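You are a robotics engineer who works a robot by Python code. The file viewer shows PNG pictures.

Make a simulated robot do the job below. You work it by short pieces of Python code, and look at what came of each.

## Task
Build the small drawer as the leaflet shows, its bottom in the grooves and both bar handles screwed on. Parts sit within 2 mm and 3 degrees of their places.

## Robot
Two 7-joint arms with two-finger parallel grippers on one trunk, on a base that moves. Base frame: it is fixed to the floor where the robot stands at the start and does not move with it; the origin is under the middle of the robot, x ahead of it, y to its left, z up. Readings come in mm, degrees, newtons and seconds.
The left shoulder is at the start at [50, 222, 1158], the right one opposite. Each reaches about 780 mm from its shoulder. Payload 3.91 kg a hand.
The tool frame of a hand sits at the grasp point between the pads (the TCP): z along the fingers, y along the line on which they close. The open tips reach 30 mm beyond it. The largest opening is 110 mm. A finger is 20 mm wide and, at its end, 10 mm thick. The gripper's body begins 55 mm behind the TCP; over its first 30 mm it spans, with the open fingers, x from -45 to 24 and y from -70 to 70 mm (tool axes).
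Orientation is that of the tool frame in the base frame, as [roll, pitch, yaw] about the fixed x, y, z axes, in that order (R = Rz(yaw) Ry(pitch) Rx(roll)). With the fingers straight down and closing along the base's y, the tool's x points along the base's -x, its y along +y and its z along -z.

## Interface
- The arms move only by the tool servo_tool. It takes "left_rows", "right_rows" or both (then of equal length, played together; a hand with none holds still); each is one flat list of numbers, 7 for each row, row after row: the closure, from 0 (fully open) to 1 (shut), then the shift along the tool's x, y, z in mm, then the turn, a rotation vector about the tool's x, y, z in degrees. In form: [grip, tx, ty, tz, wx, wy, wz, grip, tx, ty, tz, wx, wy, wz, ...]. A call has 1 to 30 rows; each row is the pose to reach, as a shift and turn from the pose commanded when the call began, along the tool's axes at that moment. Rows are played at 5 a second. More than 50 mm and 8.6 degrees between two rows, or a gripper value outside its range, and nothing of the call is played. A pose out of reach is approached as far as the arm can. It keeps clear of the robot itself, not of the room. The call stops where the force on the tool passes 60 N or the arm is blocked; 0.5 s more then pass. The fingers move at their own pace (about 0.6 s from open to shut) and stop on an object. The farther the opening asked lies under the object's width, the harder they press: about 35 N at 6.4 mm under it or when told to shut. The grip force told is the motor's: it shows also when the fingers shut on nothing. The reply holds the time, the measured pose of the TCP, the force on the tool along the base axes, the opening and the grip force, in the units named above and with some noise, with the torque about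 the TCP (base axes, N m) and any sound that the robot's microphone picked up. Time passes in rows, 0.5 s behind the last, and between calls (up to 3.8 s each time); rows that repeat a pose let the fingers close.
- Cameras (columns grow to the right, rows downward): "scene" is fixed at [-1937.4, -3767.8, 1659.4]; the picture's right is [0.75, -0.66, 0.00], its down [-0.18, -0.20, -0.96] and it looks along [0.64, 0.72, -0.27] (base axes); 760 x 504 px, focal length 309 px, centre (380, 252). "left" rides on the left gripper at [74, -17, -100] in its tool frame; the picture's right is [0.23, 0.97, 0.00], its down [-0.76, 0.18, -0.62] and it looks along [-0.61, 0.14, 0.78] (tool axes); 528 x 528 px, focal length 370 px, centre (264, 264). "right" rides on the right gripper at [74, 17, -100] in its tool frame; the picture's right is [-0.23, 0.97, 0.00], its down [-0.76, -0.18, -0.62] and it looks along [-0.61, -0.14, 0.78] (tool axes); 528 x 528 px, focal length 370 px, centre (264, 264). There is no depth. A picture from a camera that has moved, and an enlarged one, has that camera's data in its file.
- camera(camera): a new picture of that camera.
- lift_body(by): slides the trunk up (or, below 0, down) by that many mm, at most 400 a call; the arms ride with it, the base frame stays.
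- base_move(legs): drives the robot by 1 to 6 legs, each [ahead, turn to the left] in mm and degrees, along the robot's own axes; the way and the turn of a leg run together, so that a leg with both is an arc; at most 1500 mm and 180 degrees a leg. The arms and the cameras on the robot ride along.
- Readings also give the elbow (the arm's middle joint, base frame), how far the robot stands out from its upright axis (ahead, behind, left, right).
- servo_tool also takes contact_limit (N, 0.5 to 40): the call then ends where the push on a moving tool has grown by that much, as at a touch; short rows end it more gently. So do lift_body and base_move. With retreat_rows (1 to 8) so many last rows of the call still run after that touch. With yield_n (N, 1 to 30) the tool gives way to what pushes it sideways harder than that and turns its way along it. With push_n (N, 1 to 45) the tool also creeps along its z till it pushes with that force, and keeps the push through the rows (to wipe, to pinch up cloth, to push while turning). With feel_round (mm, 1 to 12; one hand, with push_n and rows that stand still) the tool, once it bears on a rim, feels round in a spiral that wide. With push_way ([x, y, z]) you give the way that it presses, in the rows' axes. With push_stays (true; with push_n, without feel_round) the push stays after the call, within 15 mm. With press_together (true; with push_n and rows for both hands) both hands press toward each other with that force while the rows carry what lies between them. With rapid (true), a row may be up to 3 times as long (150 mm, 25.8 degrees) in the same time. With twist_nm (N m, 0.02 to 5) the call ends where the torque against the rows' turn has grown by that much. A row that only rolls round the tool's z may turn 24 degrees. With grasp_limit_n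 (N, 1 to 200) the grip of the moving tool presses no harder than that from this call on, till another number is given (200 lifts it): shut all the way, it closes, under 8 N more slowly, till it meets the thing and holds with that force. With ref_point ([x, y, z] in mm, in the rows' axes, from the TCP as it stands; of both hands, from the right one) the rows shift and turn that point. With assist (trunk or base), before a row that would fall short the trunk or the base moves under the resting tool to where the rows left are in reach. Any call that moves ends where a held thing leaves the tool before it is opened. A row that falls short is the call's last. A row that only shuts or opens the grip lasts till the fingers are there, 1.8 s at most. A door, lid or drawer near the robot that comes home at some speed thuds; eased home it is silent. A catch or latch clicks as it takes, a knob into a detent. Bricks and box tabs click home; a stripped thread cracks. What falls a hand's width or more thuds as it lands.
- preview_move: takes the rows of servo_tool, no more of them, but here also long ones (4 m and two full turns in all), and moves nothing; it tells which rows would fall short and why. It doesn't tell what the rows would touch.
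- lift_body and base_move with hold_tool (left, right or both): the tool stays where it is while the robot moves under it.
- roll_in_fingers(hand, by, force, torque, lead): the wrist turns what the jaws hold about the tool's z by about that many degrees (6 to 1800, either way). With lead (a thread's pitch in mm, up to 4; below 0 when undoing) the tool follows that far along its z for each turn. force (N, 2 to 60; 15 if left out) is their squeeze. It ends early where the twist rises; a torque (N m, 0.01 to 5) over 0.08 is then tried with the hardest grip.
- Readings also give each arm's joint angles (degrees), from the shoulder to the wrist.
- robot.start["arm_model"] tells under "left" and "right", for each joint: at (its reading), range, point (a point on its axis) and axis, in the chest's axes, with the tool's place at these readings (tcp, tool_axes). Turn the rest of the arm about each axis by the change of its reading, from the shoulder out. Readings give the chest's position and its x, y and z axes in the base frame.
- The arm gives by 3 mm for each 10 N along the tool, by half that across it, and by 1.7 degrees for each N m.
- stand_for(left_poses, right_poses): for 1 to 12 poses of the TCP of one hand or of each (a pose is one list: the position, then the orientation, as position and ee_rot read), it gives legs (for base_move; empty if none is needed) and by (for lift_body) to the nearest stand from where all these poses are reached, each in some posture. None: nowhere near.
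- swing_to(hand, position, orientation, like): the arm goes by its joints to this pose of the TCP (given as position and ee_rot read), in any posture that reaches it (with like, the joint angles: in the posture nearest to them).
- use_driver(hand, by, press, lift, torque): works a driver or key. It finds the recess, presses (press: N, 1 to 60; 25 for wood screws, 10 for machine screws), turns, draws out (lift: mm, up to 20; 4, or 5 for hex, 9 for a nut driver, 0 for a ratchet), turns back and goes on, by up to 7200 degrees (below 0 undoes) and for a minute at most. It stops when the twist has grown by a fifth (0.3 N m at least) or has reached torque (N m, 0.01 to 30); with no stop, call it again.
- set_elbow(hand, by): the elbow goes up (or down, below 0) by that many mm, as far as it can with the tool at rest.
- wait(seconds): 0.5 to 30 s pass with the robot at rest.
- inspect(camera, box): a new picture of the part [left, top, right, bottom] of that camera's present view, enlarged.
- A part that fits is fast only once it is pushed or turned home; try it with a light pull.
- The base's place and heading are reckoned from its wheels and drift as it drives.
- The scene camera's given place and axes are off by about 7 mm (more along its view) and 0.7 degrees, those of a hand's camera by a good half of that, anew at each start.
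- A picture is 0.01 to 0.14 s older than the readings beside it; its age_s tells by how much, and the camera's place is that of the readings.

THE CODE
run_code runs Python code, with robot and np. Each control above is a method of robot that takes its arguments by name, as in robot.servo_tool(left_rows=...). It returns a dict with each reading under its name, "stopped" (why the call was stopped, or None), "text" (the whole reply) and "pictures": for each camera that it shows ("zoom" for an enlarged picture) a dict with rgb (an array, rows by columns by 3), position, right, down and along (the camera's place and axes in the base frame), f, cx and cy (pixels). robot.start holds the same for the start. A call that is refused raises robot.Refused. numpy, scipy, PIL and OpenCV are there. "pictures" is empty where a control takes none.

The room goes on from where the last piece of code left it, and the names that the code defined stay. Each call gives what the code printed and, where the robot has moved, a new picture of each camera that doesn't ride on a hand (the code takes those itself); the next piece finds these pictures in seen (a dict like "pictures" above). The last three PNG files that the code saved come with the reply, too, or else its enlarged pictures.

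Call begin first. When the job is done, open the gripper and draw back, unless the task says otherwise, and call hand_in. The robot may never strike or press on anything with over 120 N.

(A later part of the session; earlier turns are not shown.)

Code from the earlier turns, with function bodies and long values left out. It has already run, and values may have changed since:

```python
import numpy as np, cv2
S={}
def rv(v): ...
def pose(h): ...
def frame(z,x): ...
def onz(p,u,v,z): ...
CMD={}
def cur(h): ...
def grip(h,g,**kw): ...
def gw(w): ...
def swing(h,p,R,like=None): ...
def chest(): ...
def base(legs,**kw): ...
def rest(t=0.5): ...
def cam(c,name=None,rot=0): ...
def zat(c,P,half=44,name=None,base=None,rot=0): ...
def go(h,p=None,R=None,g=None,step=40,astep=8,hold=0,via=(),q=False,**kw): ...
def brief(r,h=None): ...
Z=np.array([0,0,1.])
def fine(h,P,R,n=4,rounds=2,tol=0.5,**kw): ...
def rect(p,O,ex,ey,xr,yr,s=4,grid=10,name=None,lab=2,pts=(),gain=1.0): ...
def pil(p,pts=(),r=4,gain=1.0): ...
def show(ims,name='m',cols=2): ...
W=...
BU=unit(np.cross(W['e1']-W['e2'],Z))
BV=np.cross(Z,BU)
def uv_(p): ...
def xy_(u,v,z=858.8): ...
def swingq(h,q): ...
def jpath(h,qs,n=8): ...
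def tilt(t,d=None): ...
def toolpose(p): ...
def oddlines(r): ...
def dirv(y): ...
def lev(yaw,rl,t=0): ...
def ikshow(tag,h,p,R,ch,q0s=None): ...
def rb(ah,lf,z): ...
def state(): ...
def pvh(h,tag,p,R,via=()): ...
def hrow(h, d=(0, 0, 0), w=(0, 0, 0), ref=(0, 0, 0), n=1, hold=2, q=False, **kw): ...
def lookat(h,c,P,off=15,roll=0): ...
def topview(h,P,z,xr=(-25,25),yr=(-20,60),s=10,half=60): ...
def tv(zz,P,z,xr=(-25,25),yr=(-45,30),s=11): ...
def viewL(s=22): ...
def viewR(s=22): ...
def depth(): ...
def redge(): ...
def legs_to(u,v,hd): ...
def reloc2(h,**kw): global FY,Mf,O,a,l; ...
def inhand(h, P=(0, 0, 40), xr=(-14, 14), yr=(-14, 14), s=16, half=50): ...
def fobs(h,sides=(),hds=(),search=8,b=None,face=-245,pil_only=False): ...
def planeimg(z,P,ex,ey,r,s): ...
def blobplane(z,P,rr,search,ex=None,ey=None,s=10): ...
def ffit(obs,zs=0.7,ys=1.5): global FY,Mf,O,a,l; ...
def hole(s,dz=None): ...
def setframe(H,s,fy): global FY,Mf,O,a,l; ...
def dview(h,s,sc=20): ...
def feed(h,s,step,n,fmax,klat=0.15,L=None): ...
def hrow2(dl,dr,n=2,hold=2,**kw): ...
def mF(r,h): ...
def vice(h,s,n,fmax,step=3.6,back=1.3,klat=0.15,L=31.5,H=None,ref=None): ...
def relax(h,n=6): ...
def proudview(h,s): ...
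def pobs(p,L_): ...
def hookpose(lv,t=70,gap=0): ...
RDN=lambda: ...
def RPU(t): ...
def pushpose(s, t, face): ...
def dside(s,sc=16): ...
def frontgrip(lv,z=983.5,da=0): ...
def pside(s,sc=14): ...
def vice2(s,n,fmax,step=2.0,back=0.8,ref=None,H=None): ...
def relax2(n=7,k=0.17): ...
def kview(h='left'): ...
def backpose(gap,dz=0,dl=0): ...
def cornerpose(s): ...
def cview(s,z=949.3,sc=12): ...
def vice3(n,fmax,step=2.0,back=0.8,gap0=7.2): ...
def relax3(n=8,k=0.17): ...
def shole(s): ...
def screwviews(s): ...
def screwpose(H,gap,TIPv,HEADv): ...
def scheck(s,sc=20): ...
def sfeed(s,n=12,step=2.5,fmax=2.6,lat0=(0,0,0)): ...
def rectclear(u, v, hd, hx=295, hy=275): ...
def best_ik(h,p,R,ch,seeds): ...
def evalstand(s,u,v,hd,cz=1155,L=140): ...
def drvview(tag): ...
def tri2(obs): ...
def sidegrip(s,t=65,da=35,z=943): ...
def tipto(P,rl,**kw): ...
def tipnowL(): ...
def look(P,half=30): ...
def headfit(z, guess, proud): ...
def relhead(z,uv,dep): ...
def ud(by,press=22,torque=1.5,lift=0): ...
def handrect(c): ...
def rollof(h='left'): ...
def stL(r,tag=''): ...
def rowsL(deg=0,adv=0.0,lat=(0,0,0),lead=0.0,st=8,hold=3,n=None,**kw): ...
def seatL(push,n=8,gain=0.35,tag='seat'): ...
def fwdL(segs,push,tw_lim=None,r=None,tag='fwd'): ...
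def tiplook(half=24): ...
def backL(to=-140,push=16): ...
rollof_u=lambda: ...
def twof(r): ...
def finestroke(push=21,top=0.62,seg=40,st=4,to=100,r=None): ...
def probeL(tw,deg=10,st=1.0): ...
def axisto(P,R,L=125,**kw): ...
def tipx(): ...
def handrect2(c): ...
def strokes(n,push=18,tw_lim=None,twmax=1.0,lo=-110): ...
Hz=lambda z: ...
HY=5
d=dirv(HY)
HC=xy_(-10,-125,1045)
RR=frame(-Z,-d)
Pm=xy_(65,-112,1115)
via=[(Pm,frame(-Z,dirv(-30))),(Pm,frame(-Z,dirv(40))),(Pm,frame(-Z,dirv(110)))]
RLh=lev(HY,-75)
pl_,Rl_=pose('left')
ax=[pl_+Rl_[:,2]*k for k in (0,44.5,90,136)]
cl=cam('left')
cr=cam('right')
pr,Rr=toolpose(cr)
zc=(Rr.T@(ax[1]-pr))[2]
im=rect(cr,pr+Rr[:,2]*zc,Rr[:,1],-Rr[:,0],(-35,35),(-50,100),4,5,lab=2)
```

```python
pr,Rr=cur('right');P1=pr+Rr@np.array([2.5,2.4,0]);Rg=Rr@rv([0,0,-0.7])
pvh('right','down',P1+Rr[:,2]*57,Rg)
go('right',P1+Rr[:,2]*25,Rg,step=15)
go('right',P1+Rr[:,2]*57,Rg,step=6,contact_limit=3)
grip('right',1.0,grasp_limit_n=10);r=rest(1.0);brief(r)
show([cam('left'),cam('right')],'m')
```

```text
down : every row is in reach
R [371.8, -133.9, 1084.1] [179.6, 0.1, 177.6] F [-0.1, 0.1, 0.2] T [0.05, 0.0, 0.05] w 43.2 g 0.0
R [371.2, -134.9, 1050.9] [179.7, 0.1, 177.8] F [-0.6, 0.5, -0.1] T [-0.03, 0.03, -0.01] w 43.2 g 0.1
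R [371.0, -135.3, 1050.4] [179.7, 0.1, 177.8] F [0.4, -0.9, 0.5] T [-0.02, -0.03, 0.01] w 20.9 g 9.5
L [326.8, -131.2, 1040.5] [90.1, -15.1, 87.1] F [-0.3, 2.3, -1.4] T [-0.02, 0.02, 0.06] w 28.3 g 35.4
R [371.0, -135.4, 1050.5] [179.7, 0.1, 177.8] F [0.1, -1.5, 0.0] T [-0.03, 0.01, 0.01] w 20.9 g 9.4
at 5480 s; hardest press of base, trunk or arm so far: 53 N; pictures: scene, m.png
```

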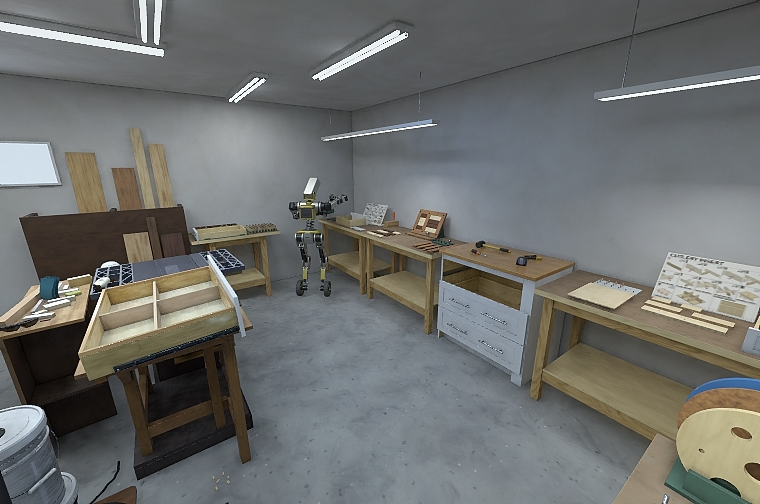

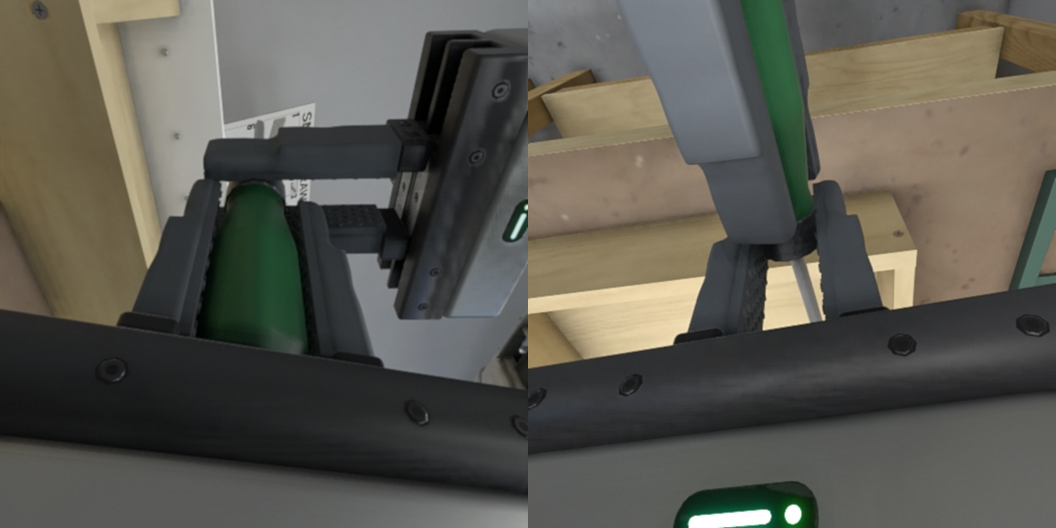

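```python
grip('right',1.0,grasp_limit_n=18);grip('right',1.0,grasp_limit_n=200);r=rest(1.0);brief(r)
assert 19<r['right_gripper_width']<23 and r['right_grasp_force']>30
pl_,Rl_=pose('left');pr,Rr=pose('right');TR=Rr.T@(pl_+Rl_@np.array([1.5,0,136])-pr);BR=Rr.T@(pl_+Rl_@np.array([0,0,-54.5])-pr);print('tip',TR,'butt',BR)
grip('left',gw(48));rest(0.5)
p,R=cur('left');go('left',p-R[:,2]*30,R,step=10,contact_limit=4);go('left',p-R[:,2]*115,R,step=25)
rest();brief(rest(1.0));pr,Rr=pose('right')
show([pil(cam('left'),[pr+Rr@TR,pr+Rr@BR]),cam('right')],'m');state()
```

```text
R [370.2, -134.6, 1051.3] [179.7, 0.1, 177.8] F [0.4, -0.6, 0.9] T [0.02, -0.02, 0.03] w 20.9 g 17.1
R [369.9, -134.3, 1051.3] [179.7, 0.1, 177.9] F [1.0, -1.4, -0.3] T [-0.02, -0.03, 0.01] w 20.3 g 33.6
L [325.6, -133.5, 1040.7] [90.1, -15.1, 87.1] F [-0.1, 1.1, -0.9] T [-0.01, 0.0, 0.02] w 28.3 g 34.8
R [370.1, -134.5, 1051.3] [179.7, 0.1, 177.9] F [0.7, -1.6, 0.7] T [0.01, 0.0, 0.01] w 20.3 g 34.2
tip [-91.48  -1.08  10.59] butt [99.02  0.05 10.34]
L [325.3, -133.6, 1040.7] [90.1, -14.9, 87.2] F [-2.7, 1.6, -0.6] T [-0.05, -0.06, -0.08] w 48.0 g 0.0
L [296.0, -130.3, 1043.8] [90.2, -15.0, 87.0] F [-0.1, 0.5, 0.2] T [-0.04, -0.02, 0.04] w 48.0 g 0.1
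L [209.7, -126.3, 1042.6] [90.2, -15.0, 87.1] F [-0.4, 0.5, 0.3] T [-0.02, -0.03, -0.03] w 48.0 g 0.0
L [210.2, -126.4, 1042.8] [90.2, -15.0, 87.1] F [0.4, -0.3, 0.3] T [-0.02, 0.01, -0.01] w 48.0 g 0.0
R [370.0, -134.3, 1051.0] [179.7, 0.0, 177.7] F [-0.2, 0.1, -0.3] T [0.02, -0.04, 0.03] w 20.3 g 34.0
base uv [-458. -382.] hd 49.6 chest 1165 out [544.0, 293.0, 414.0, 455.0]
  left tcp uv [-168.8 -137.1] 1042.8 rel [ 373.  -62. 1043.] elbow rel [ 258.  355. 1000.] q [51, 30, -84, 133, -26, -53, -29]
  right tcp uv [  -9.4 -123.5] 1051.0 rel [ 487. -174. 1051.] elbow rel [ 290. -384. 1239.] q [108, 37, -102, 89, -76, 89, -86]
at 5488 s; hardest press of base, trunk or arm so far: 53 N; pictures: scene, m.png
```

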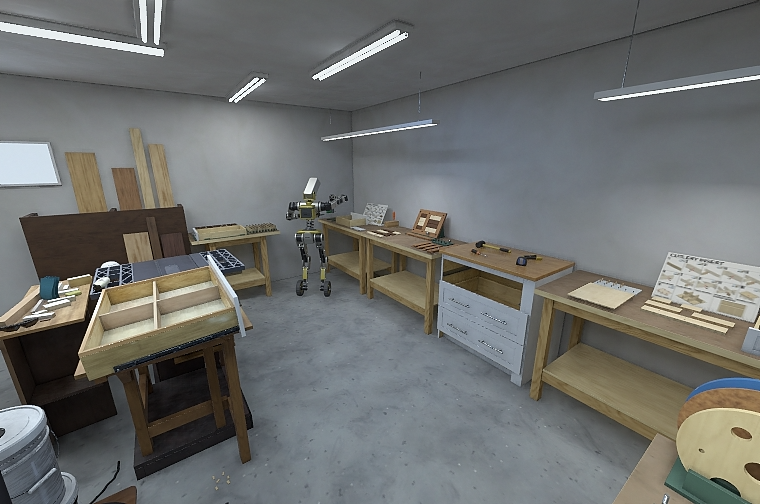

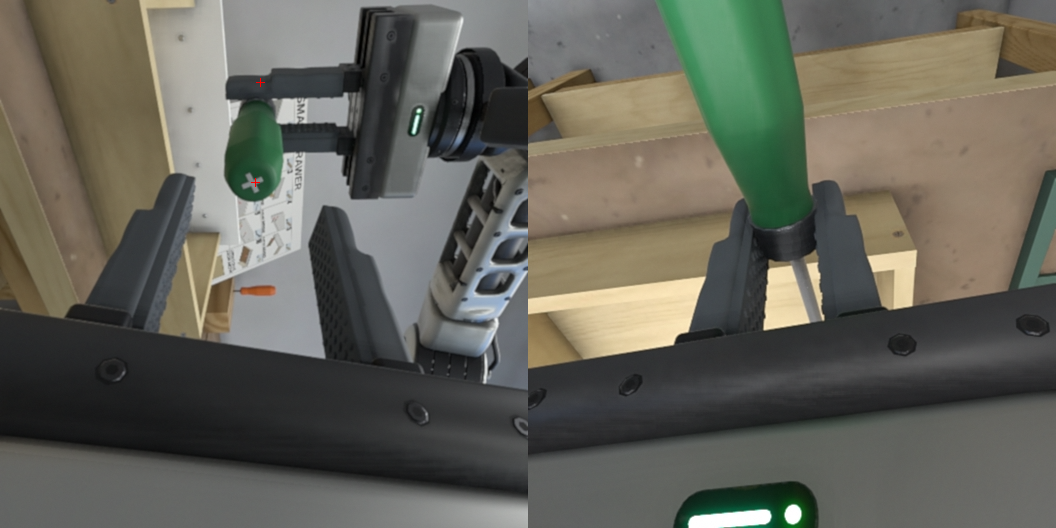

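```python
p,R=cur('right');go('right',p+Z*50-BV*40,R)
p,R=cur('left');go('left',p+Z*60+R[:,2]*30+BV*60,lev(10,0))
state()
lg=legs_to(-400,-600,10);print(lg);r=base(lg);state()
o=ikshow('lev','right',xy_(200,-690,1110),tilt(0,BU),chest(),q0s=([62,30,-79,90,-38,-45,-66],))
qt=o[0][1]
for p,R in jpath('right',[qt],8): print(uv_(p).round(0),round(p[2]),'tip',uv_(p+R@TR).round(0),round((p+R@TR)[2]),'butt',uv_(p+R@BR).round(0),round((p+R@BR)[2]))
```

```text
R [365.3, -172.8, 1101.6] [179.7, 0.1, 177.8] F [0.2, -0.4, -0.7] T [-0.02, -0.06, -0.03] w 20.3 g 33.8
L [247.9, -68.0, 1102.4] [171.1, -89.7, 11.2] F [0.2, -0.3, -0.3] T [0.01, 0.02, 0.02] w 48.0 g 0.0
base uv [-458. -382.] hd 49.6 chest 1165 out [514.0, 293.0, 421.0, 478.0]
  left tcp uv [-139.3  -74.1] 1102.4 rel [ 440.  -43. 1102.] elbow rel [ 314.  364. 1142.] q [86, 31, -100, 128, -15, -59, -81]
  right tcp uv [  -9.  -162.2] 1101.9 rel [ 458. -200. 1102.] elbow rel [ 260. -407. 1258.] q [114, 43, -100, 94, -72, 96, -85]
[[0, 55.2], [-225.9, 0], [0, -94.8]]
L [362.6, -582.6, 1101.4] [128.3, -89.7, 15.0] F [-0.2, -0.2, -0.7] T [-0.01, 0.0, 0.01] w 48.0 g 0.0
R [388.8, -737.7, 1102.0] [179.9, 0.1, 138.5] F [0.0, 0.1, -0.9] T [0.0, -0.02, 0.03] w 20.2 g 33.2
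base [-81.1, -557.6, 2.8] [-78.8, -557.4, 1165.9] [515.0, 293.0, 421.0, 478.0]
base uv [-400. -603.] hd 10.5 chest 1166 out [515.0, 293.0, 421.0, 478.0]
  left tcp uv [  43.4 -568.7] 1101.4 rel [ 442.  -47. 1101.] elbow rel [ 318.  361. 1146.] q [86, 31, -100, 128, -15, -59, -81]
  right tcp uv [  90.2 -718.9] 1102.0 rel [ 461. -203. 1102.] elbow rel [ 264. -411. 1256.] q [114, 43, -100, 94, -72, 96, -85]
lev right 
     m28 [ 70.  46. -78. 116. -13. -79. -94.] elbow uv [ -64. -969.] 1095
[  84. -636.] 1089 tip [ 162. -676.] 1059 butt [  -1. -585.] 1101
[  78. -567.] 1105 tip [ 153. -594.] 1060 butt [  -5. -522.] 1139
[  82. -523.] 1139 tip [ 152. -539.] 1082 butt [   7. -486.] 1193
[ 104. -510.] 1175 tip [ 167. -517.] 1108 butt [  40. -480.] 1246
[ 138. -526.] 1197 tip [ 192. -528.] 1122 butt [  89. -505.] 1281
[ 175. -568.] 1193 tip [ 217. -567.] 1111 butt [ 144. -553.] 1286
[ 200. -625.] 1161 tip [ 228. -624.] 1074 butt [ 189. -618.] 1260
[ 200. -690.] 1110 tip [ 211. -689.] 1019 butt [ 210. -690.] 1209
at 5499 s; hardest press of base, trunk or arm so far: 53 N; pictures: scene
```

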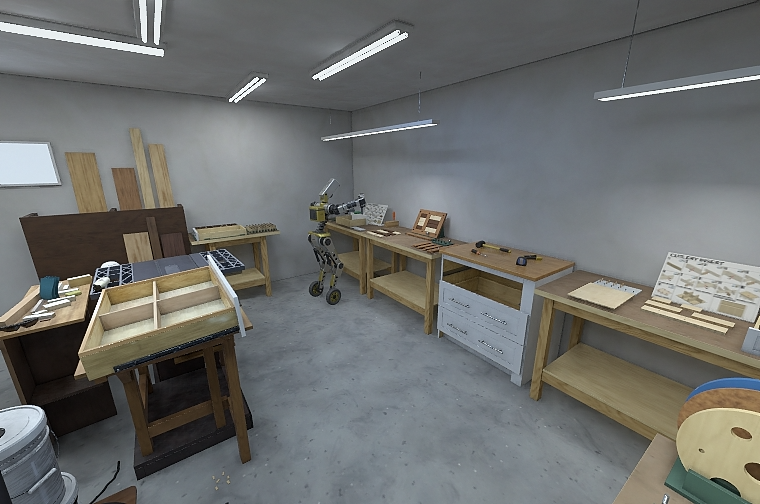

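```python
PL=rb(480,290,1110);RLv=lev(-5,0,15)
pvh('left','away',PL,RLv);go('left',PL,RLv);state()
r=swing('right',xy_(200,-690,1110),tilt(0,BU),like=qt);state()
pr,Rr=pose('right')
show([pil(cam('left'),[pr+Rr@TR,pr+Rr@BR]),cam('right')],'m')
```

```text
away : every row is in reach
L [387.6, -246.0, 1109.6] [179.8, -75.1, -12.8] F [0.3, -0.1, -0.1] T [0.0, 0.03, 0.01] w 48.0 g 0.0
base uv [-400. -603.] hd 10.4 chest 1167 out [519.0, 293.0, 582.0, 478.0]
  left tcp uv [  23.  -231.8] 1109.6 rel [ 483.  289. 1110.] elbow rel [  77.  520. 1170.] q [103, 89, -105, 131, 27, -30, -114]
  right tcp uv [  90.2 -719.2] 1101.9 rel [ 461. -202. 1102.] elbow rel [ 265. -412. 1255.] q [114, 43, -100, 94, -72, 96, -85]
Traceback (most recent call last):
  File "code481", line 3, in <module>
    r=swing('right',xy_(200,-690,1110),tilt(0,BU),like=qt);state()
Refused: it found no way there; nothing moved
at 5502 s; hardest press of base, trunk or arm so far: 53 N; pictures: scene
```

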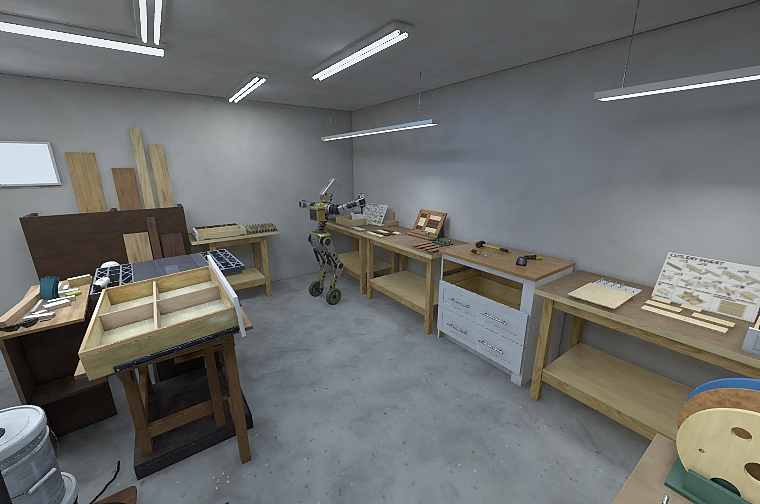

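```python
q0=np.array(S['right_joint angles']);qm=q0+(qt-q0)*0.4
r=swingq('right',qm)
r=swing('right',xy_(200,-690,1110),tilt(0,BU),like=qt);state()
pr,Rr=pose('right')
show([pil(cam('left'),[pr+Rr@TR,pr+Rr@BR]),cam('right')],'m')
```

```text
R [411.2, -540.1, 1146.9] [113.2, -37.3, 152.7] F [0.1, -0.3, -1.1] T [-0.01, -0.01, -0.05] w 20.2 g 33.8
  q [93.6, 44.2, -87.5, 103.0, -52.9, 27.1, -85.8]
R [502.6, -722.9, 1109.3] [83.7, -89.8, 88.5] F [-0.6, 0.0, -1.4] T [0.01, -0.01, -0.01] w 20.2 g 33.6
  q [87.8, 45.5, -99.1, 115.7, -7.5, -81.6, -81.1]
base uv [-400. -603.] hd 10.4 chest 1168 out [605.0, 293.0, 582.0, 483.0]
  left tcp uv [  21.2 -232. ] 1109.1 rel [ 481.  289. 1109.] elbow rel [  79.  518. 1168.] q [103, 88, -105, 131, 26, -30, -113]
  right tcp uv [ 201.  -688.9] 1109.3 rel [ 575. -193. 1109.] elbow rel [ 277. -420. 1158.] q [88, 46, -99, 116, -8, -82, -81]
at 5507 s; hardest press of base, trunk or arm so far: 53 N; pictures: scene, m.png
```

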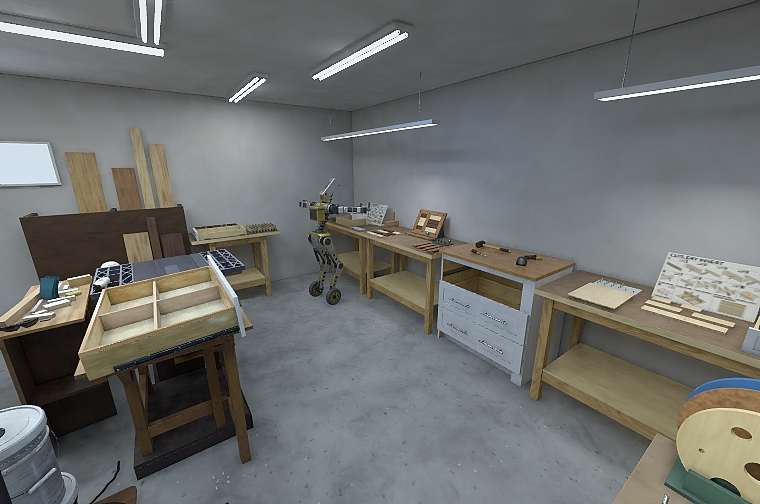

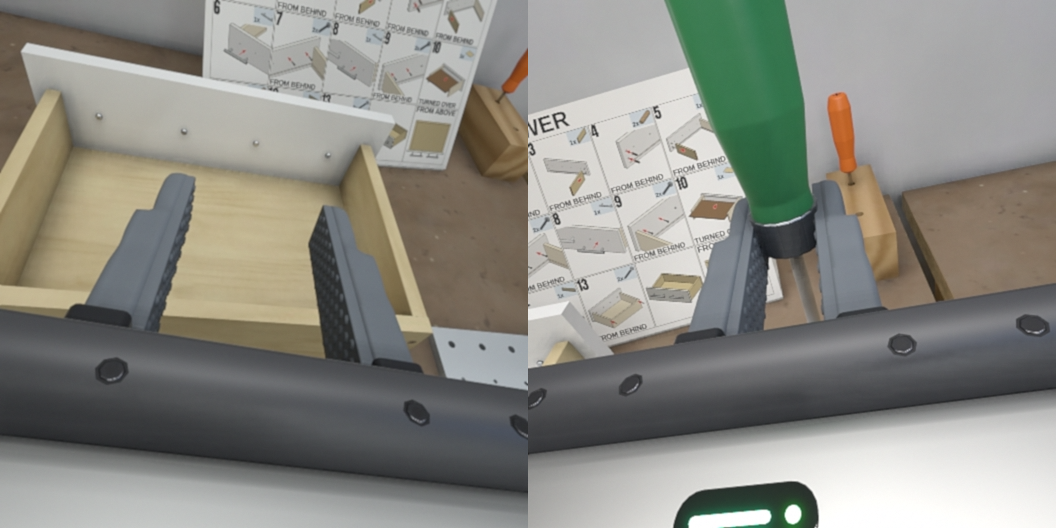

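```python
r=base([[118,0]]);state()
Hb=W['drv'].copy()
cpos=xy_(215,-470,1135);pL,RL2=lookat('left',cpos,Hb+Z*25,off=18)
print(uv_(pL),pL[2]);pvh('left','view',pL,RL2)
```

```text
L [501.0, -239.2, 1108.7] [179.8, -75.0, -12.5] F [0.8, -0.6, -0.1] T [0.01, 0.02, 0.02] w 48.0 g 0.1
R [618.2, -717.1, 1109.0] [94.1, -89.8, 78.3] F [-0.8, 0.3, -0.2] T [-0.03, -0.01, -0.02] w 20.2 g 34.0
base [37.1, -555.1, 2.7] [38.9, -552.7, 1168.1] [605.0, 293.0, 582.0, 484.0]
base uv [-283. -585.] hd 10.4 chest 1168 out [605.0, 293.0, 582.0, 484.0]
  left tcp uv [ 134.5 -209.8] 1108.7 rel [ 478.  294. 1109.] elbow rel [  76.  523. 1169.] q [103, 89, -105, 131, 26, -30, -113]
  right tcp uv [ 314.8 -667.6] 1109.0 rel [ 573. -189. 1109.] elbow rel [ 273. -417. 1156.] q [88, 46, -99, 116, -7, -81, -81]
[ 269.33 -543.98] 1049.3224290524806
view : every row is in reach
at 5509 s; hardest press of base, trunk or arm so far: 53 N; pictures: scene
```

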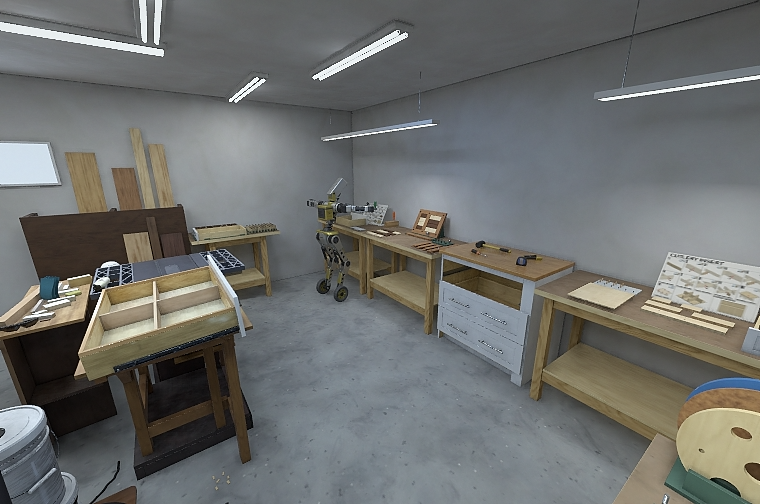

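```python
RB=tilt(0,BU)
go('right',xy_(400,-740,1090),RB)
cpos=xy_(205,-455,1150);pL,RL2=lookat('left',cpos,Hb+Z*30,off=18)
go('left',pL,RL2,via=[((cur('left')[0]+pL)/2+Z*30,RL2)]);state()
rest(1.0);b=cam('left');z=zat('left',Hb,half=60,base=b);pr,Rr=pose('right')
im=rect(z,Hb,-BV,-BU,(-40,40),(-70,40),5,10,lab=1)
show([pil(b,[Hb,pr+Rr@TR]),pil(z,[Hb]),im],'m',3)
```

```text
R [692.4, -799.9, 1090.4] [95.9, -89.8, 76.7] F [0.2, -0.5, -0.9] T [0.01, 0.04, 0.03] w 20.2 g 33.9
L [581.9, -571.3, 1065.4] [-179.0, -82.6, -52.2] F [-1.1, 1.0, 0.0] T [0.01, 0.01, 0.03] w 48.0 g 0.1
base uv [-281. -582.] hd 10.8 chest 1168 out [674.0, 293.0, 425.0, 508.0]
  left tcp uv [ 259.2 -528. ] 1065.4 rel [ 541.  -48. 1065.] elbow rel [ 303.  363. 1101.] q [75, 32, -85, 100, 12, -15, -115]
  right tcp uv [ 399.3 -737.8] 1089.4 rel [ 639. -280. 1089.] elbow rel [ 248. -441. 1151.] q [86, 51, -99, 99, -12, -59, -77]
at 5513 s; hardest press of base, trunk or arm so far: 53 N; pictures: scene, m.png
```

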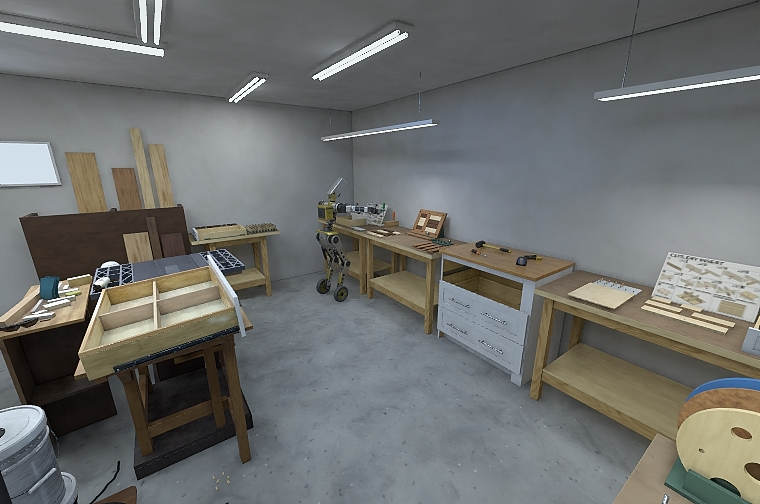

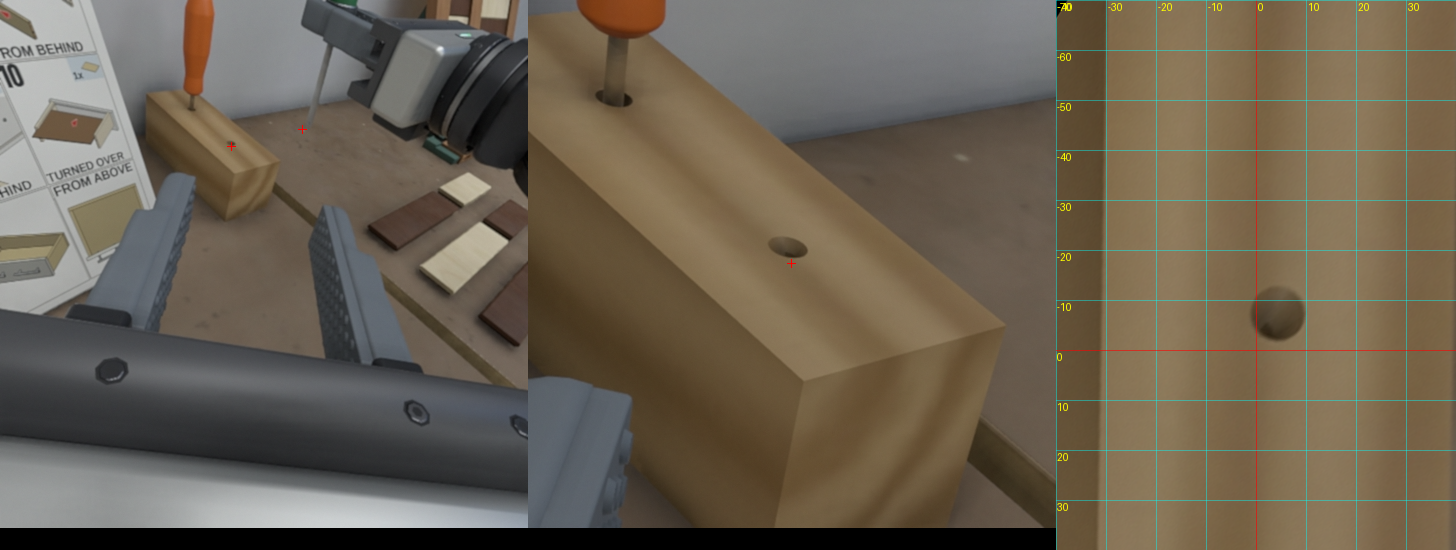

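```python
Hb2=onz(z,788-528,247,928.5);print('hole',uv_(Hb2),'front corners',uv_(onz(z,276,381,928.5)),uv_(onz(z,477,325,928.5)))
go('right',xy_(440,-740,1050),RB);rest(1.0)
b=cam('left');pr,Rr=pose('right');zt=zat('left',pr+Rr@(TR+[35,0,0]),half=66,base=b)
im=rect(zt,pr,Rr[:,2],-Rr[:,0],(-20,45),(-10,105),5,5,lab=2)
show([pil(b,[Hb2,pr+Rr@TR]),pil(zt,[pr+Rr@TR,pr+Rr@np.array([0,0,10.5])]),im],'m',3)
```

```text
hole [ 506.53 -739.72] front corners [ 454.08 -703.63] [ 453.19 -773.48]
R [731.9, -804.8, 1050.4] [95.5, -89.8, 76.8] F [0.3, -0.1, 0.2] T [-0.01, 0.04, -0.03] w 20.2 g 33.4
at 5515 s; hardest press of base, trunk or arm so far: 53 N; pictures: scene, m.png
```

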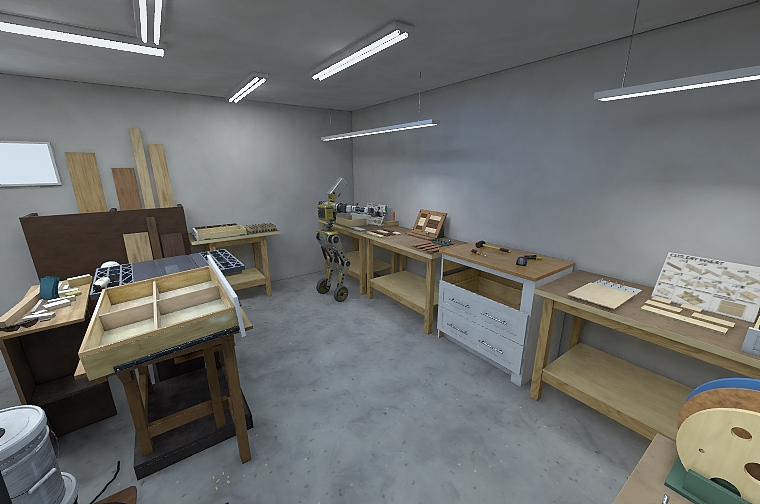

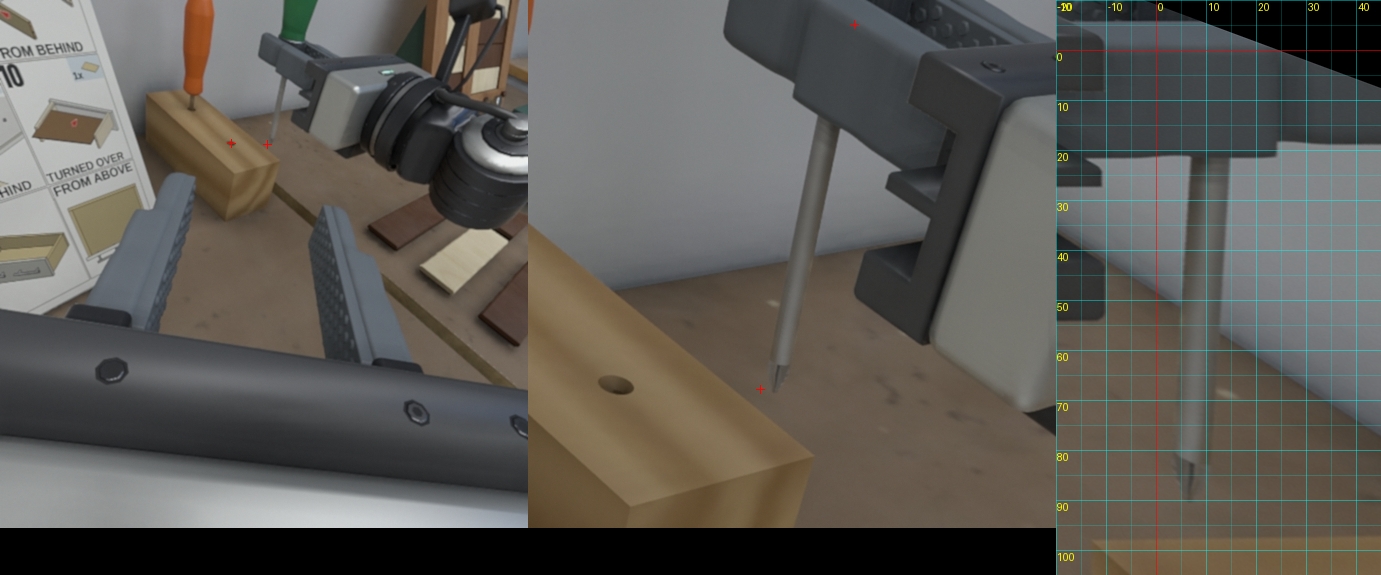

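```python
TR=np.array([-90.5,0,6.3]);RB=tilt(-2.5,BU)
def rtip(P,**kw): return go('right',P-RB@TR,RB,**kw)
rtip(Hb2+Z*30,step=20)
fine('right',Hb2+Z*6-RB@TR,RB)
rest();z=zat('left',Hb2+Z*5,half=33);pr,Rr=pose('right')
show([pil(z,[Hb2,Hb2+Z*6,pr+Rr@TR]),cam('left')],'m');state()
```

```text
R [788.6, -812.8, 1050.2] [2.7, -87.6, 169.8] F [0.9, -0.5, -1.1] T [0.04, 0.01, -0.03] w 20.2 g 33.4
fine right last err [-0.67 -0.16  0.14] 0.13 deg
base uv [-281. -582.] hd 10.8 chest 1172 out [771.0, 293.0, 425.0, 436.0]
  left tcp uv [ 259.  -527.8] 1065.5 rel [ 541.  -48. 1066.] elbow rel [ 300.  363. 1102.] q [74, 32, -85, 100, 12, -14, -115]
  right tcp uv [ 497.3 -739.5] 1023.9 rel [ 735. -300. 1024.] elbow rel [ 300. -374. 1109.] q [76, 34, -97, 61, -28, -43, -59]
at 5529 s; hardest press of base, trunk or arm so far: 53 N; pictures: scene, m.png
```

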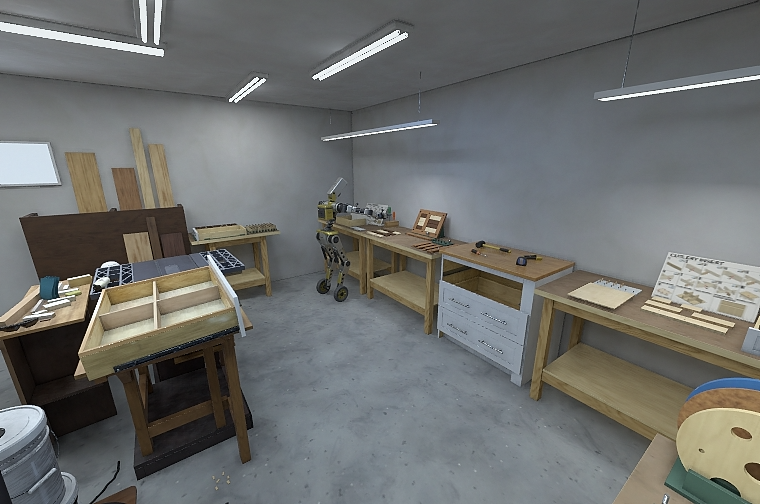

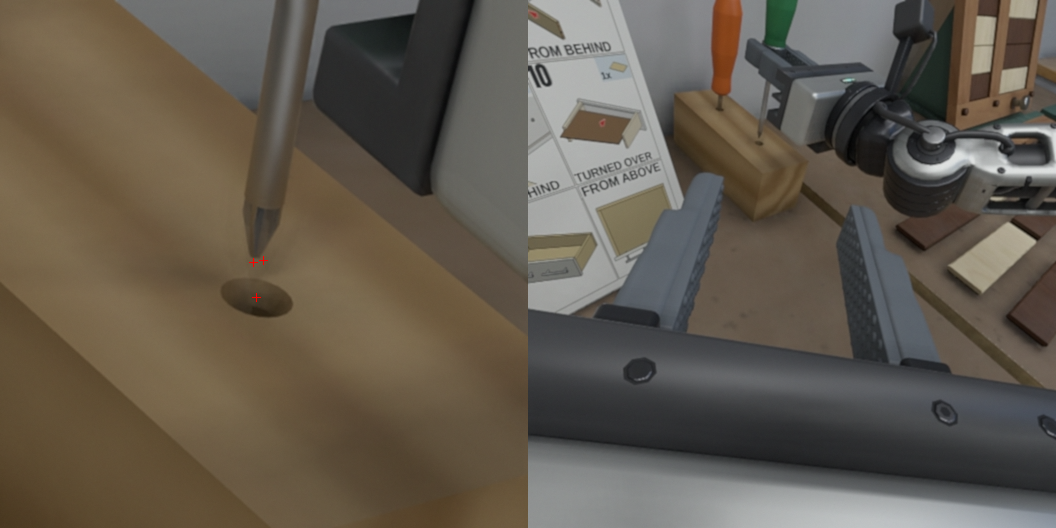

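```python
off=-BV*0.8-BU*0.7
r=rtip(Hb2+off-Z*8,step=4,contact_limit=3)
if not r['stopped']: r=rtip(Hb2+off-Z*30,step=6,contact_limit=3)
rest(1.0);b=cam('left');pr,Rr=pose('right');Wc=pr-Rr[:,2]*190
print(Wc[2],np.round(S['right_joint angles']))
show([pil(b,[Wc-Z*k for k in (0,20,40,60,80,100)]+[np.array([Wc[0],Wc[1],858.8])]),zat('left',Hb2+Z*5,half=40,base=b)],'m')
```

```text
R [787.5, -812.4, 1014.2] [-6.7, -87.4, 179.0] F [-0.4, -0.3, -0.5] T [0.02, 0.1, 0.0] w 20.2 g 34.1
   >> stopped in row 4 (right hand): the force on the tool changed by as much as was asked; the commanded pose now lies on the row's line, as far along as the tool got
1005.3416623141709 [ 75.  34. -97.  60. -30. -44. -57.]
at 5531 s; hardest press of base, trunk or arm so far: 53 N; pictures: scene, m.png
```

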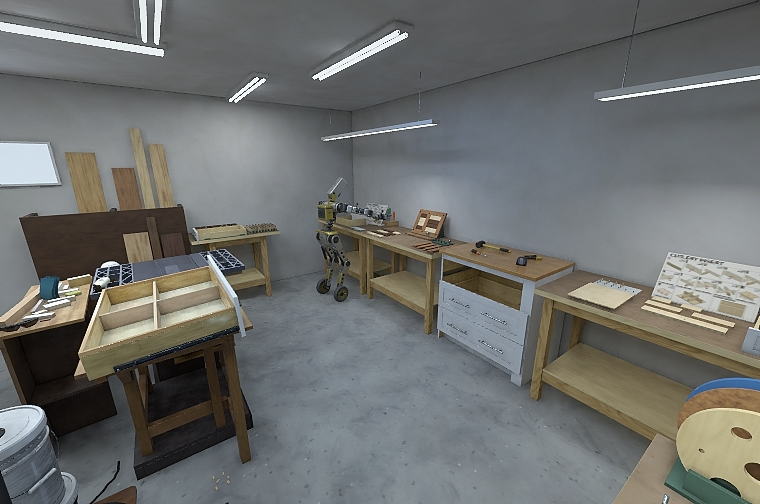

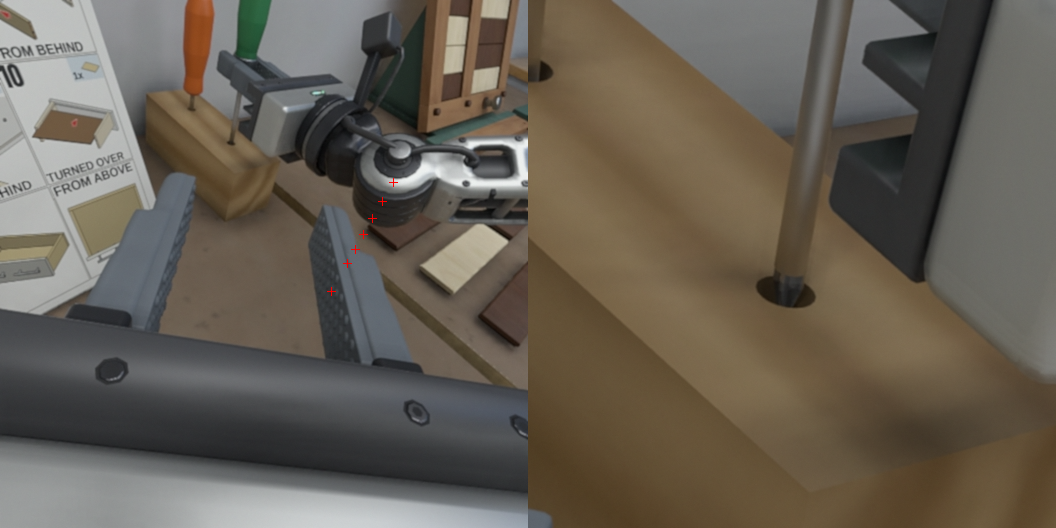

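```python
def sideR(r):
    T=np.array(r['right_torque']);L=(pose('right')[0][2]-928.5)/1000
    return np.array([-T[1],T[0],0])/max(L,0.04)
r=hrow('right',-BU*1.5+BV*0.7+Z*1.0)
for k in range(8):
    F=sideR(r);lat=F*0.6;lat*=min(1,1.2/max(np.linalg.norm(lat),1e-6))
    r=hrow('right',lat-Z*4,n=2,hold=2,contact_limit=4,q=True);pr,Rr=pose('right')
    print('depth %.1f'%(928.5-(pr+Rr@TR)[2]),'F',np.round(r.get('right_mean force',r['right_force']),1),'T',r['right_torque'],uv_(pr+Rr@TR).round(1))
    if r['stopped']: break
rest();b=cam('left');show([b,zat('left',Hb2+Z*5,half=40,base=b)],'m')
```

```text
R [786.6, -812.4, 1014.4] [-6.5, -87.3, 178.9] F [-0.6, -0.4, -0.5] T [-0.01, 0.03, -0.02] w 20.2 g 34.0
depth 8.0 F [-0.   0.4 -1. ] T [-0.02, 0.01, -0.01] [ 505.7 -739.4]
depth 11.2 F [ 0.2  1.4 -1. ] T [0.14, 0.01, 0.01] [ 504.4 -737.8]
depth 15.9 F [ 0.9  1.2 -0.6] T [0.1, -0.02, -0.03] [ 505.9 -739. ]
depth 20.4 F [-0.2  0.3 -0.7] T [-0.04, 0.05, 0.02] [ 505.5 -739.2]
depth 25.2 F [-0.3  0.2 -0.9] T [0.04, 0.05, 0.02] [ 504.4 -738.6]
depth 29.3 F [ 0.  -0.2 -1.1] T [0.02, -0.03, -0.01] [ 504.3 -737.7]
depth 33.2 F [ 0.   0.  -0.8] T [0.03, 0.02, 0.0] [ 502.8 -738.1]
depth 35.7 F [ 0.2 -0.1 -1.3] T [0.0, -0.01, 0.0] [ 503.6 -737.1]
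at 5541 s; hardest press of base, trunk or arm so far: 53 N; pictures: scene, m.png
```

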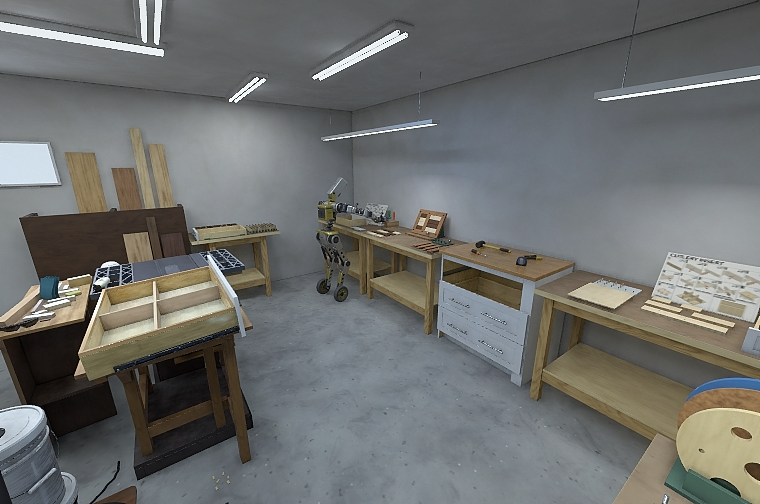

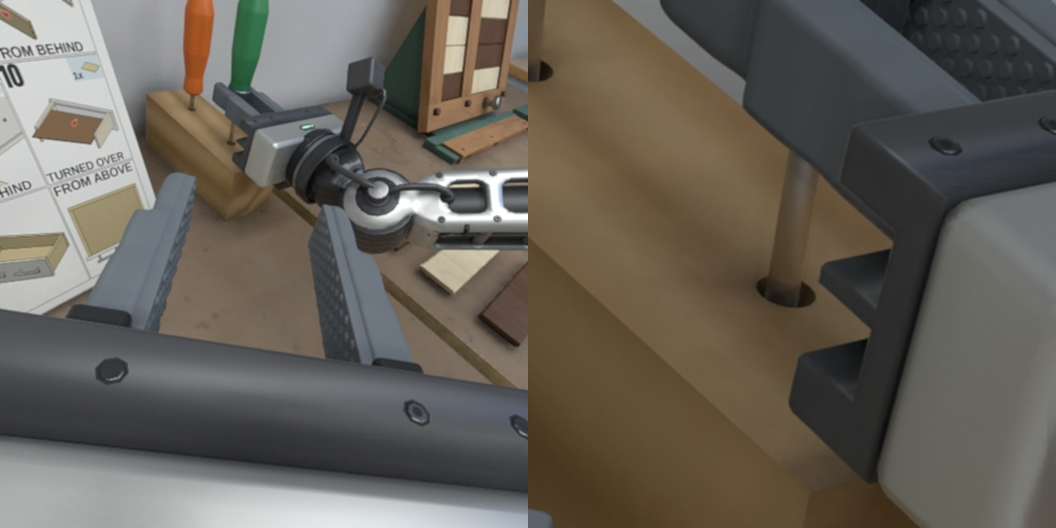

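```python
for k in range(9):
    F=sideR(r)*0.5;lat=F*0.6;lat*=min(1,0.8/max(np.linalg.norm(lat),1e-6))
    r=hrow('right',lat-Z*4,n=3,hold=1,contact_limit=3,q=True);pr,Rr=pose('right')
    print('depth %.1f'%(928.5-(pr+Rr@TR)[2]),'F',np.round(r.get('right_mean force',r['right_force']),1),'T',r['right_torque'],uv_(pr+Rr@TR).round(1))
    if r['stopped'] or oddlines(r): break
rest();b=cam('left');show([b,zat('left',Hb2+Z*5,half=50,base=b)],'m')
```

```text
depth 39.7 F [-0.2  0.3 -0.1] T [-0.01, 0.01, 0.02] [ 502.6 -738.1]
depth 43.9 F [-0.3 -0.7 -1.2] T [-0.02, 0.0, 0.0] [ 503.9 -738. ]
depth 49.4 F [-0.7 -0.2 -0.9] T [0.0, 0.02, -0.02] [ 504.2 -737.2]
depth 52.7 F [ 0.4  0.1 -1.3] T [-0.01, 0.03, 0.0] [ 503.9 -736.7]
depth 56.4 F [ 0.6 -0.7 -0.6] T [-0.01, 0.04, 0.02] [ 503.6 -736.6]
depth 59.3 F [ 0.7  1.1 -0.7] T [-0.03, -0.01, 0.02] [ 503.1 -737.6]
depth 62.4 F [ 0.6 -0.3  1.2] T [-0.06, -0.04, 0.0] [ 503.2 -738. ]
R [784.4, -810.9, 956.1] [-4.3, -87.1, 176.7] F [-0.4, 0.4, 1.6] T [-0.01, -0.05, -0.02] w 20.2 g 33.7
   >> stopped in row 3 (right hand): the force on the tool changed by as much as was asked; the commanded pose now lies on the row's line, as far along as the tool got
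depth 62.5 F [-0.4  0.4  1.6] T [-0.01, -0.05, -0.02] [ 502.9 -737.9]
at 5549 s; hardest press of base, trunk or arm so far: 53 N; pictures: scene, m.png
```

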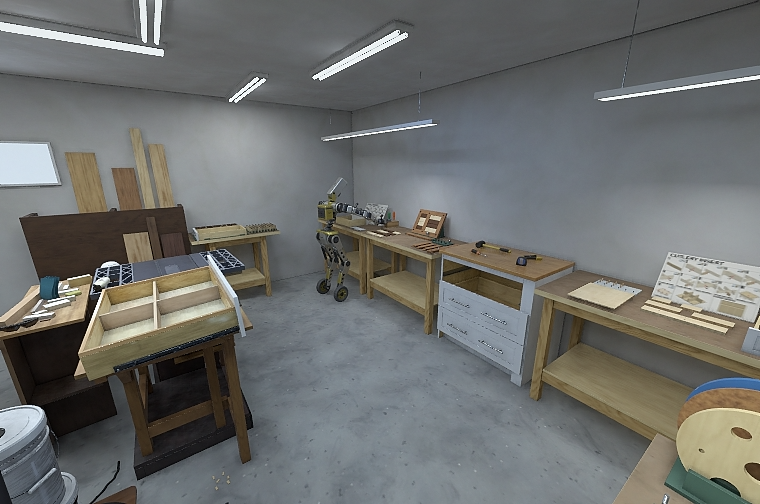

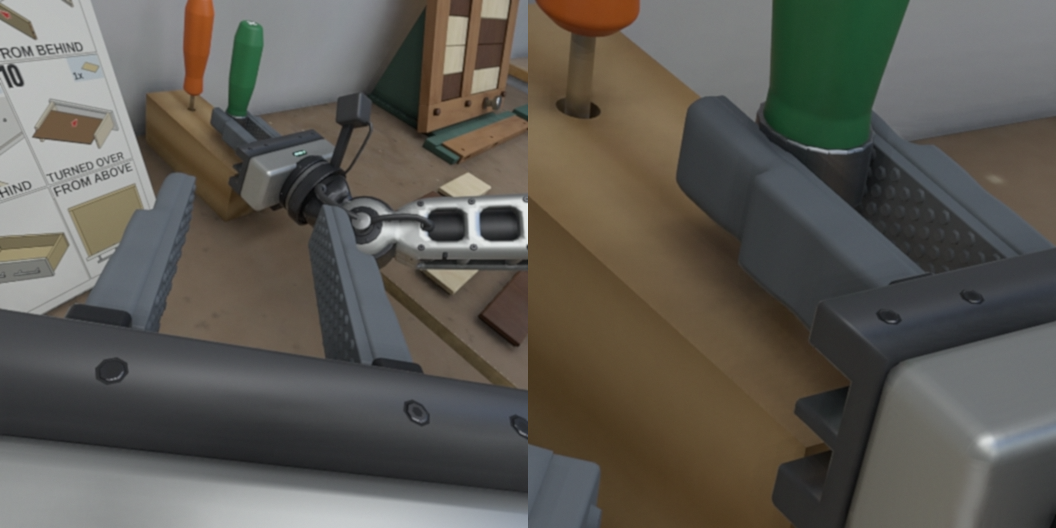

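```python
hrow('right',Z*0.5,q=True)
grip('right',gw(46));brief(rest(1.0),'right')
p,R=cur('right');go('right',p-BU*25+Z*2,R,step=8,contact_limit=4);go('right',p-BU*90+Z*30,R,step=20)
go('right',xy_(330,-740,1080),tilt(10,BU))
rest();b=cam('left');show([b,zat('left',Hb2+Z*45,half=75,base=b),cam('right')],'m',3);state()
```

```text
R [784.4, -811.0, 956.1] [-5.0, -87.2, 177.1] F [-1.0, 0.0, 0.4] T [-0.02, -0.04, -0.02] w 46.2 g 0.0
R [784.4, -811.0, 956.2] [-4.9, -87.2, 177.1] F [0.1, -0.4, 0.1] T [0.02, 0.02, 0.0] w 46.2 g 0.0
R [760.2, -809.4, 957.6] [-5.1, -87.0, 177.4] F [-0.2, 0.0, 0.6] T [0.01, 0.04, -0.01] w 46.2 g 0.1
R [698.2, -799.2, 985.9] [-5.4, -87.1, 177.6] F [0.0, -0.4, 0.2] T [0.01, 0.01, 0.01] w 46.2 g 0.1
R [624.2, -791.7, 1078.8] [-179.7, -79.7, -8.0] F [0.1, 1.1, 0.2] T [0.0, 0.0, 0.01] w 46.2 g 0.1
base uv [-281. -582.] hd 10.8 chest 1172 out [610.0, 293.0, 425.0, 528.0]
  left tcp uv [ 258.9 -527.7] 1065.7 rel [ 541.  -48. 1066.] elbow rel [ 303.  363. 1103.] q [74, 32, -85, 100, 12, -14, -115]
  right tcp uv [ 330.9 -740.9] 1078.9 rel [ 571. -270. 1079.] elbow rel [ 217. -465. 1148.] q [82, 59, -92, 116, 1, -68, -87]
at 5556 s; hardest press of base, trunk or arm so far: 53 N; pictures: scene, m.png
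```

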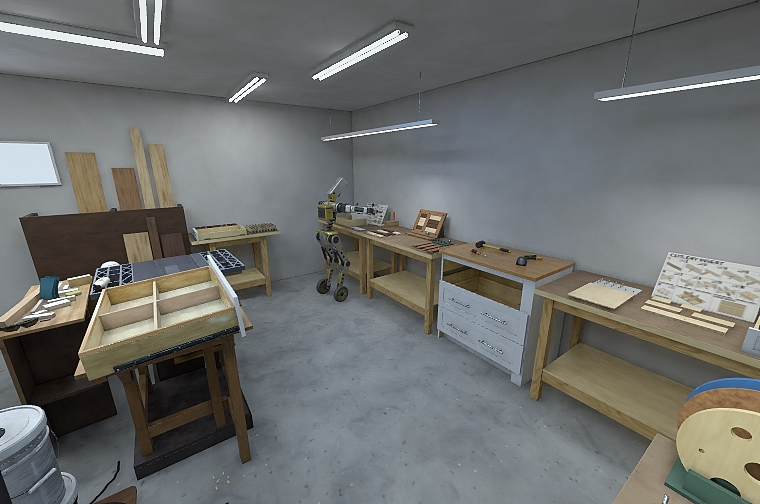

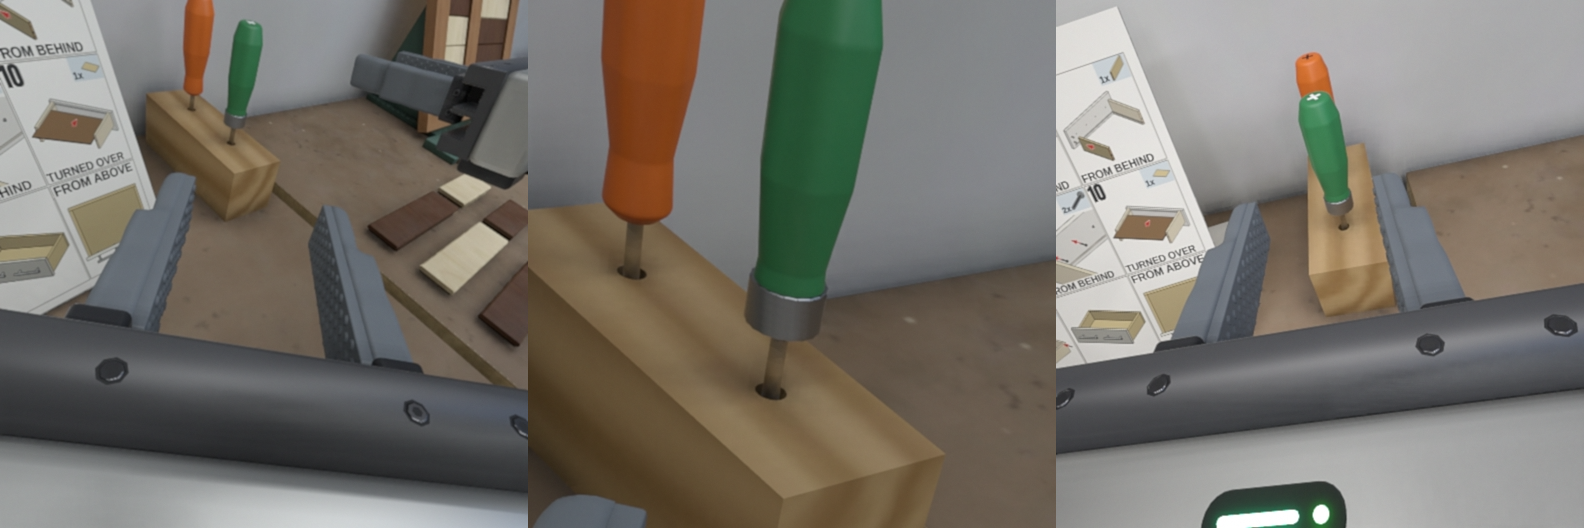

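```python
go('right',xy_(230,-800,1100),tilt(10,BU),g=0.0)
pL,RL2=lookat('left',xy_(120,-420,1190),xy_(480,-430,1010),off=15)
pvh('left','v',pL,RL2);go('left',pL,RL2,g=0.0);rest(1.0)
b=cam('left','l');state()
```

```text
R [517.1, -837.2, 1099.9] [-179.6, -79.8, -8.1] F [0.2, -0.7, -1.2] T [0.02, -0.02, 0.0] w 110.1 g 0.0
v : every row is in reach
L [536.6, -473.4, 1098.8] [-179.3, -78.4, -9.9] F [0.2, 0.1, -0.8] T [0.02, -0.02, 0.02] w 110.0 g 0.0
base uv [-281. -582.] hd 10.8 chest 1172 out [547.0, 293.0, 437.0, 573.0]
  left tcp uv [ 201.2 -437.4] 1098.6 rel [ 501.   52. 1099.] elbow rel [ 288.  368. 1080.] q [68, 34, -75, 126, 1, -79, -105]
  right tcp uv [ 230.9 -800.4] 1099.8 rel [ 462. -310. 1100.] elbow rel [ 113. -514. 1162.] q [82, 80, -91, 140, 1, -70, -89]
at 5560 s; hardest press of base, trunk or arm so far: 53 N; pictures: scene, l.png
```

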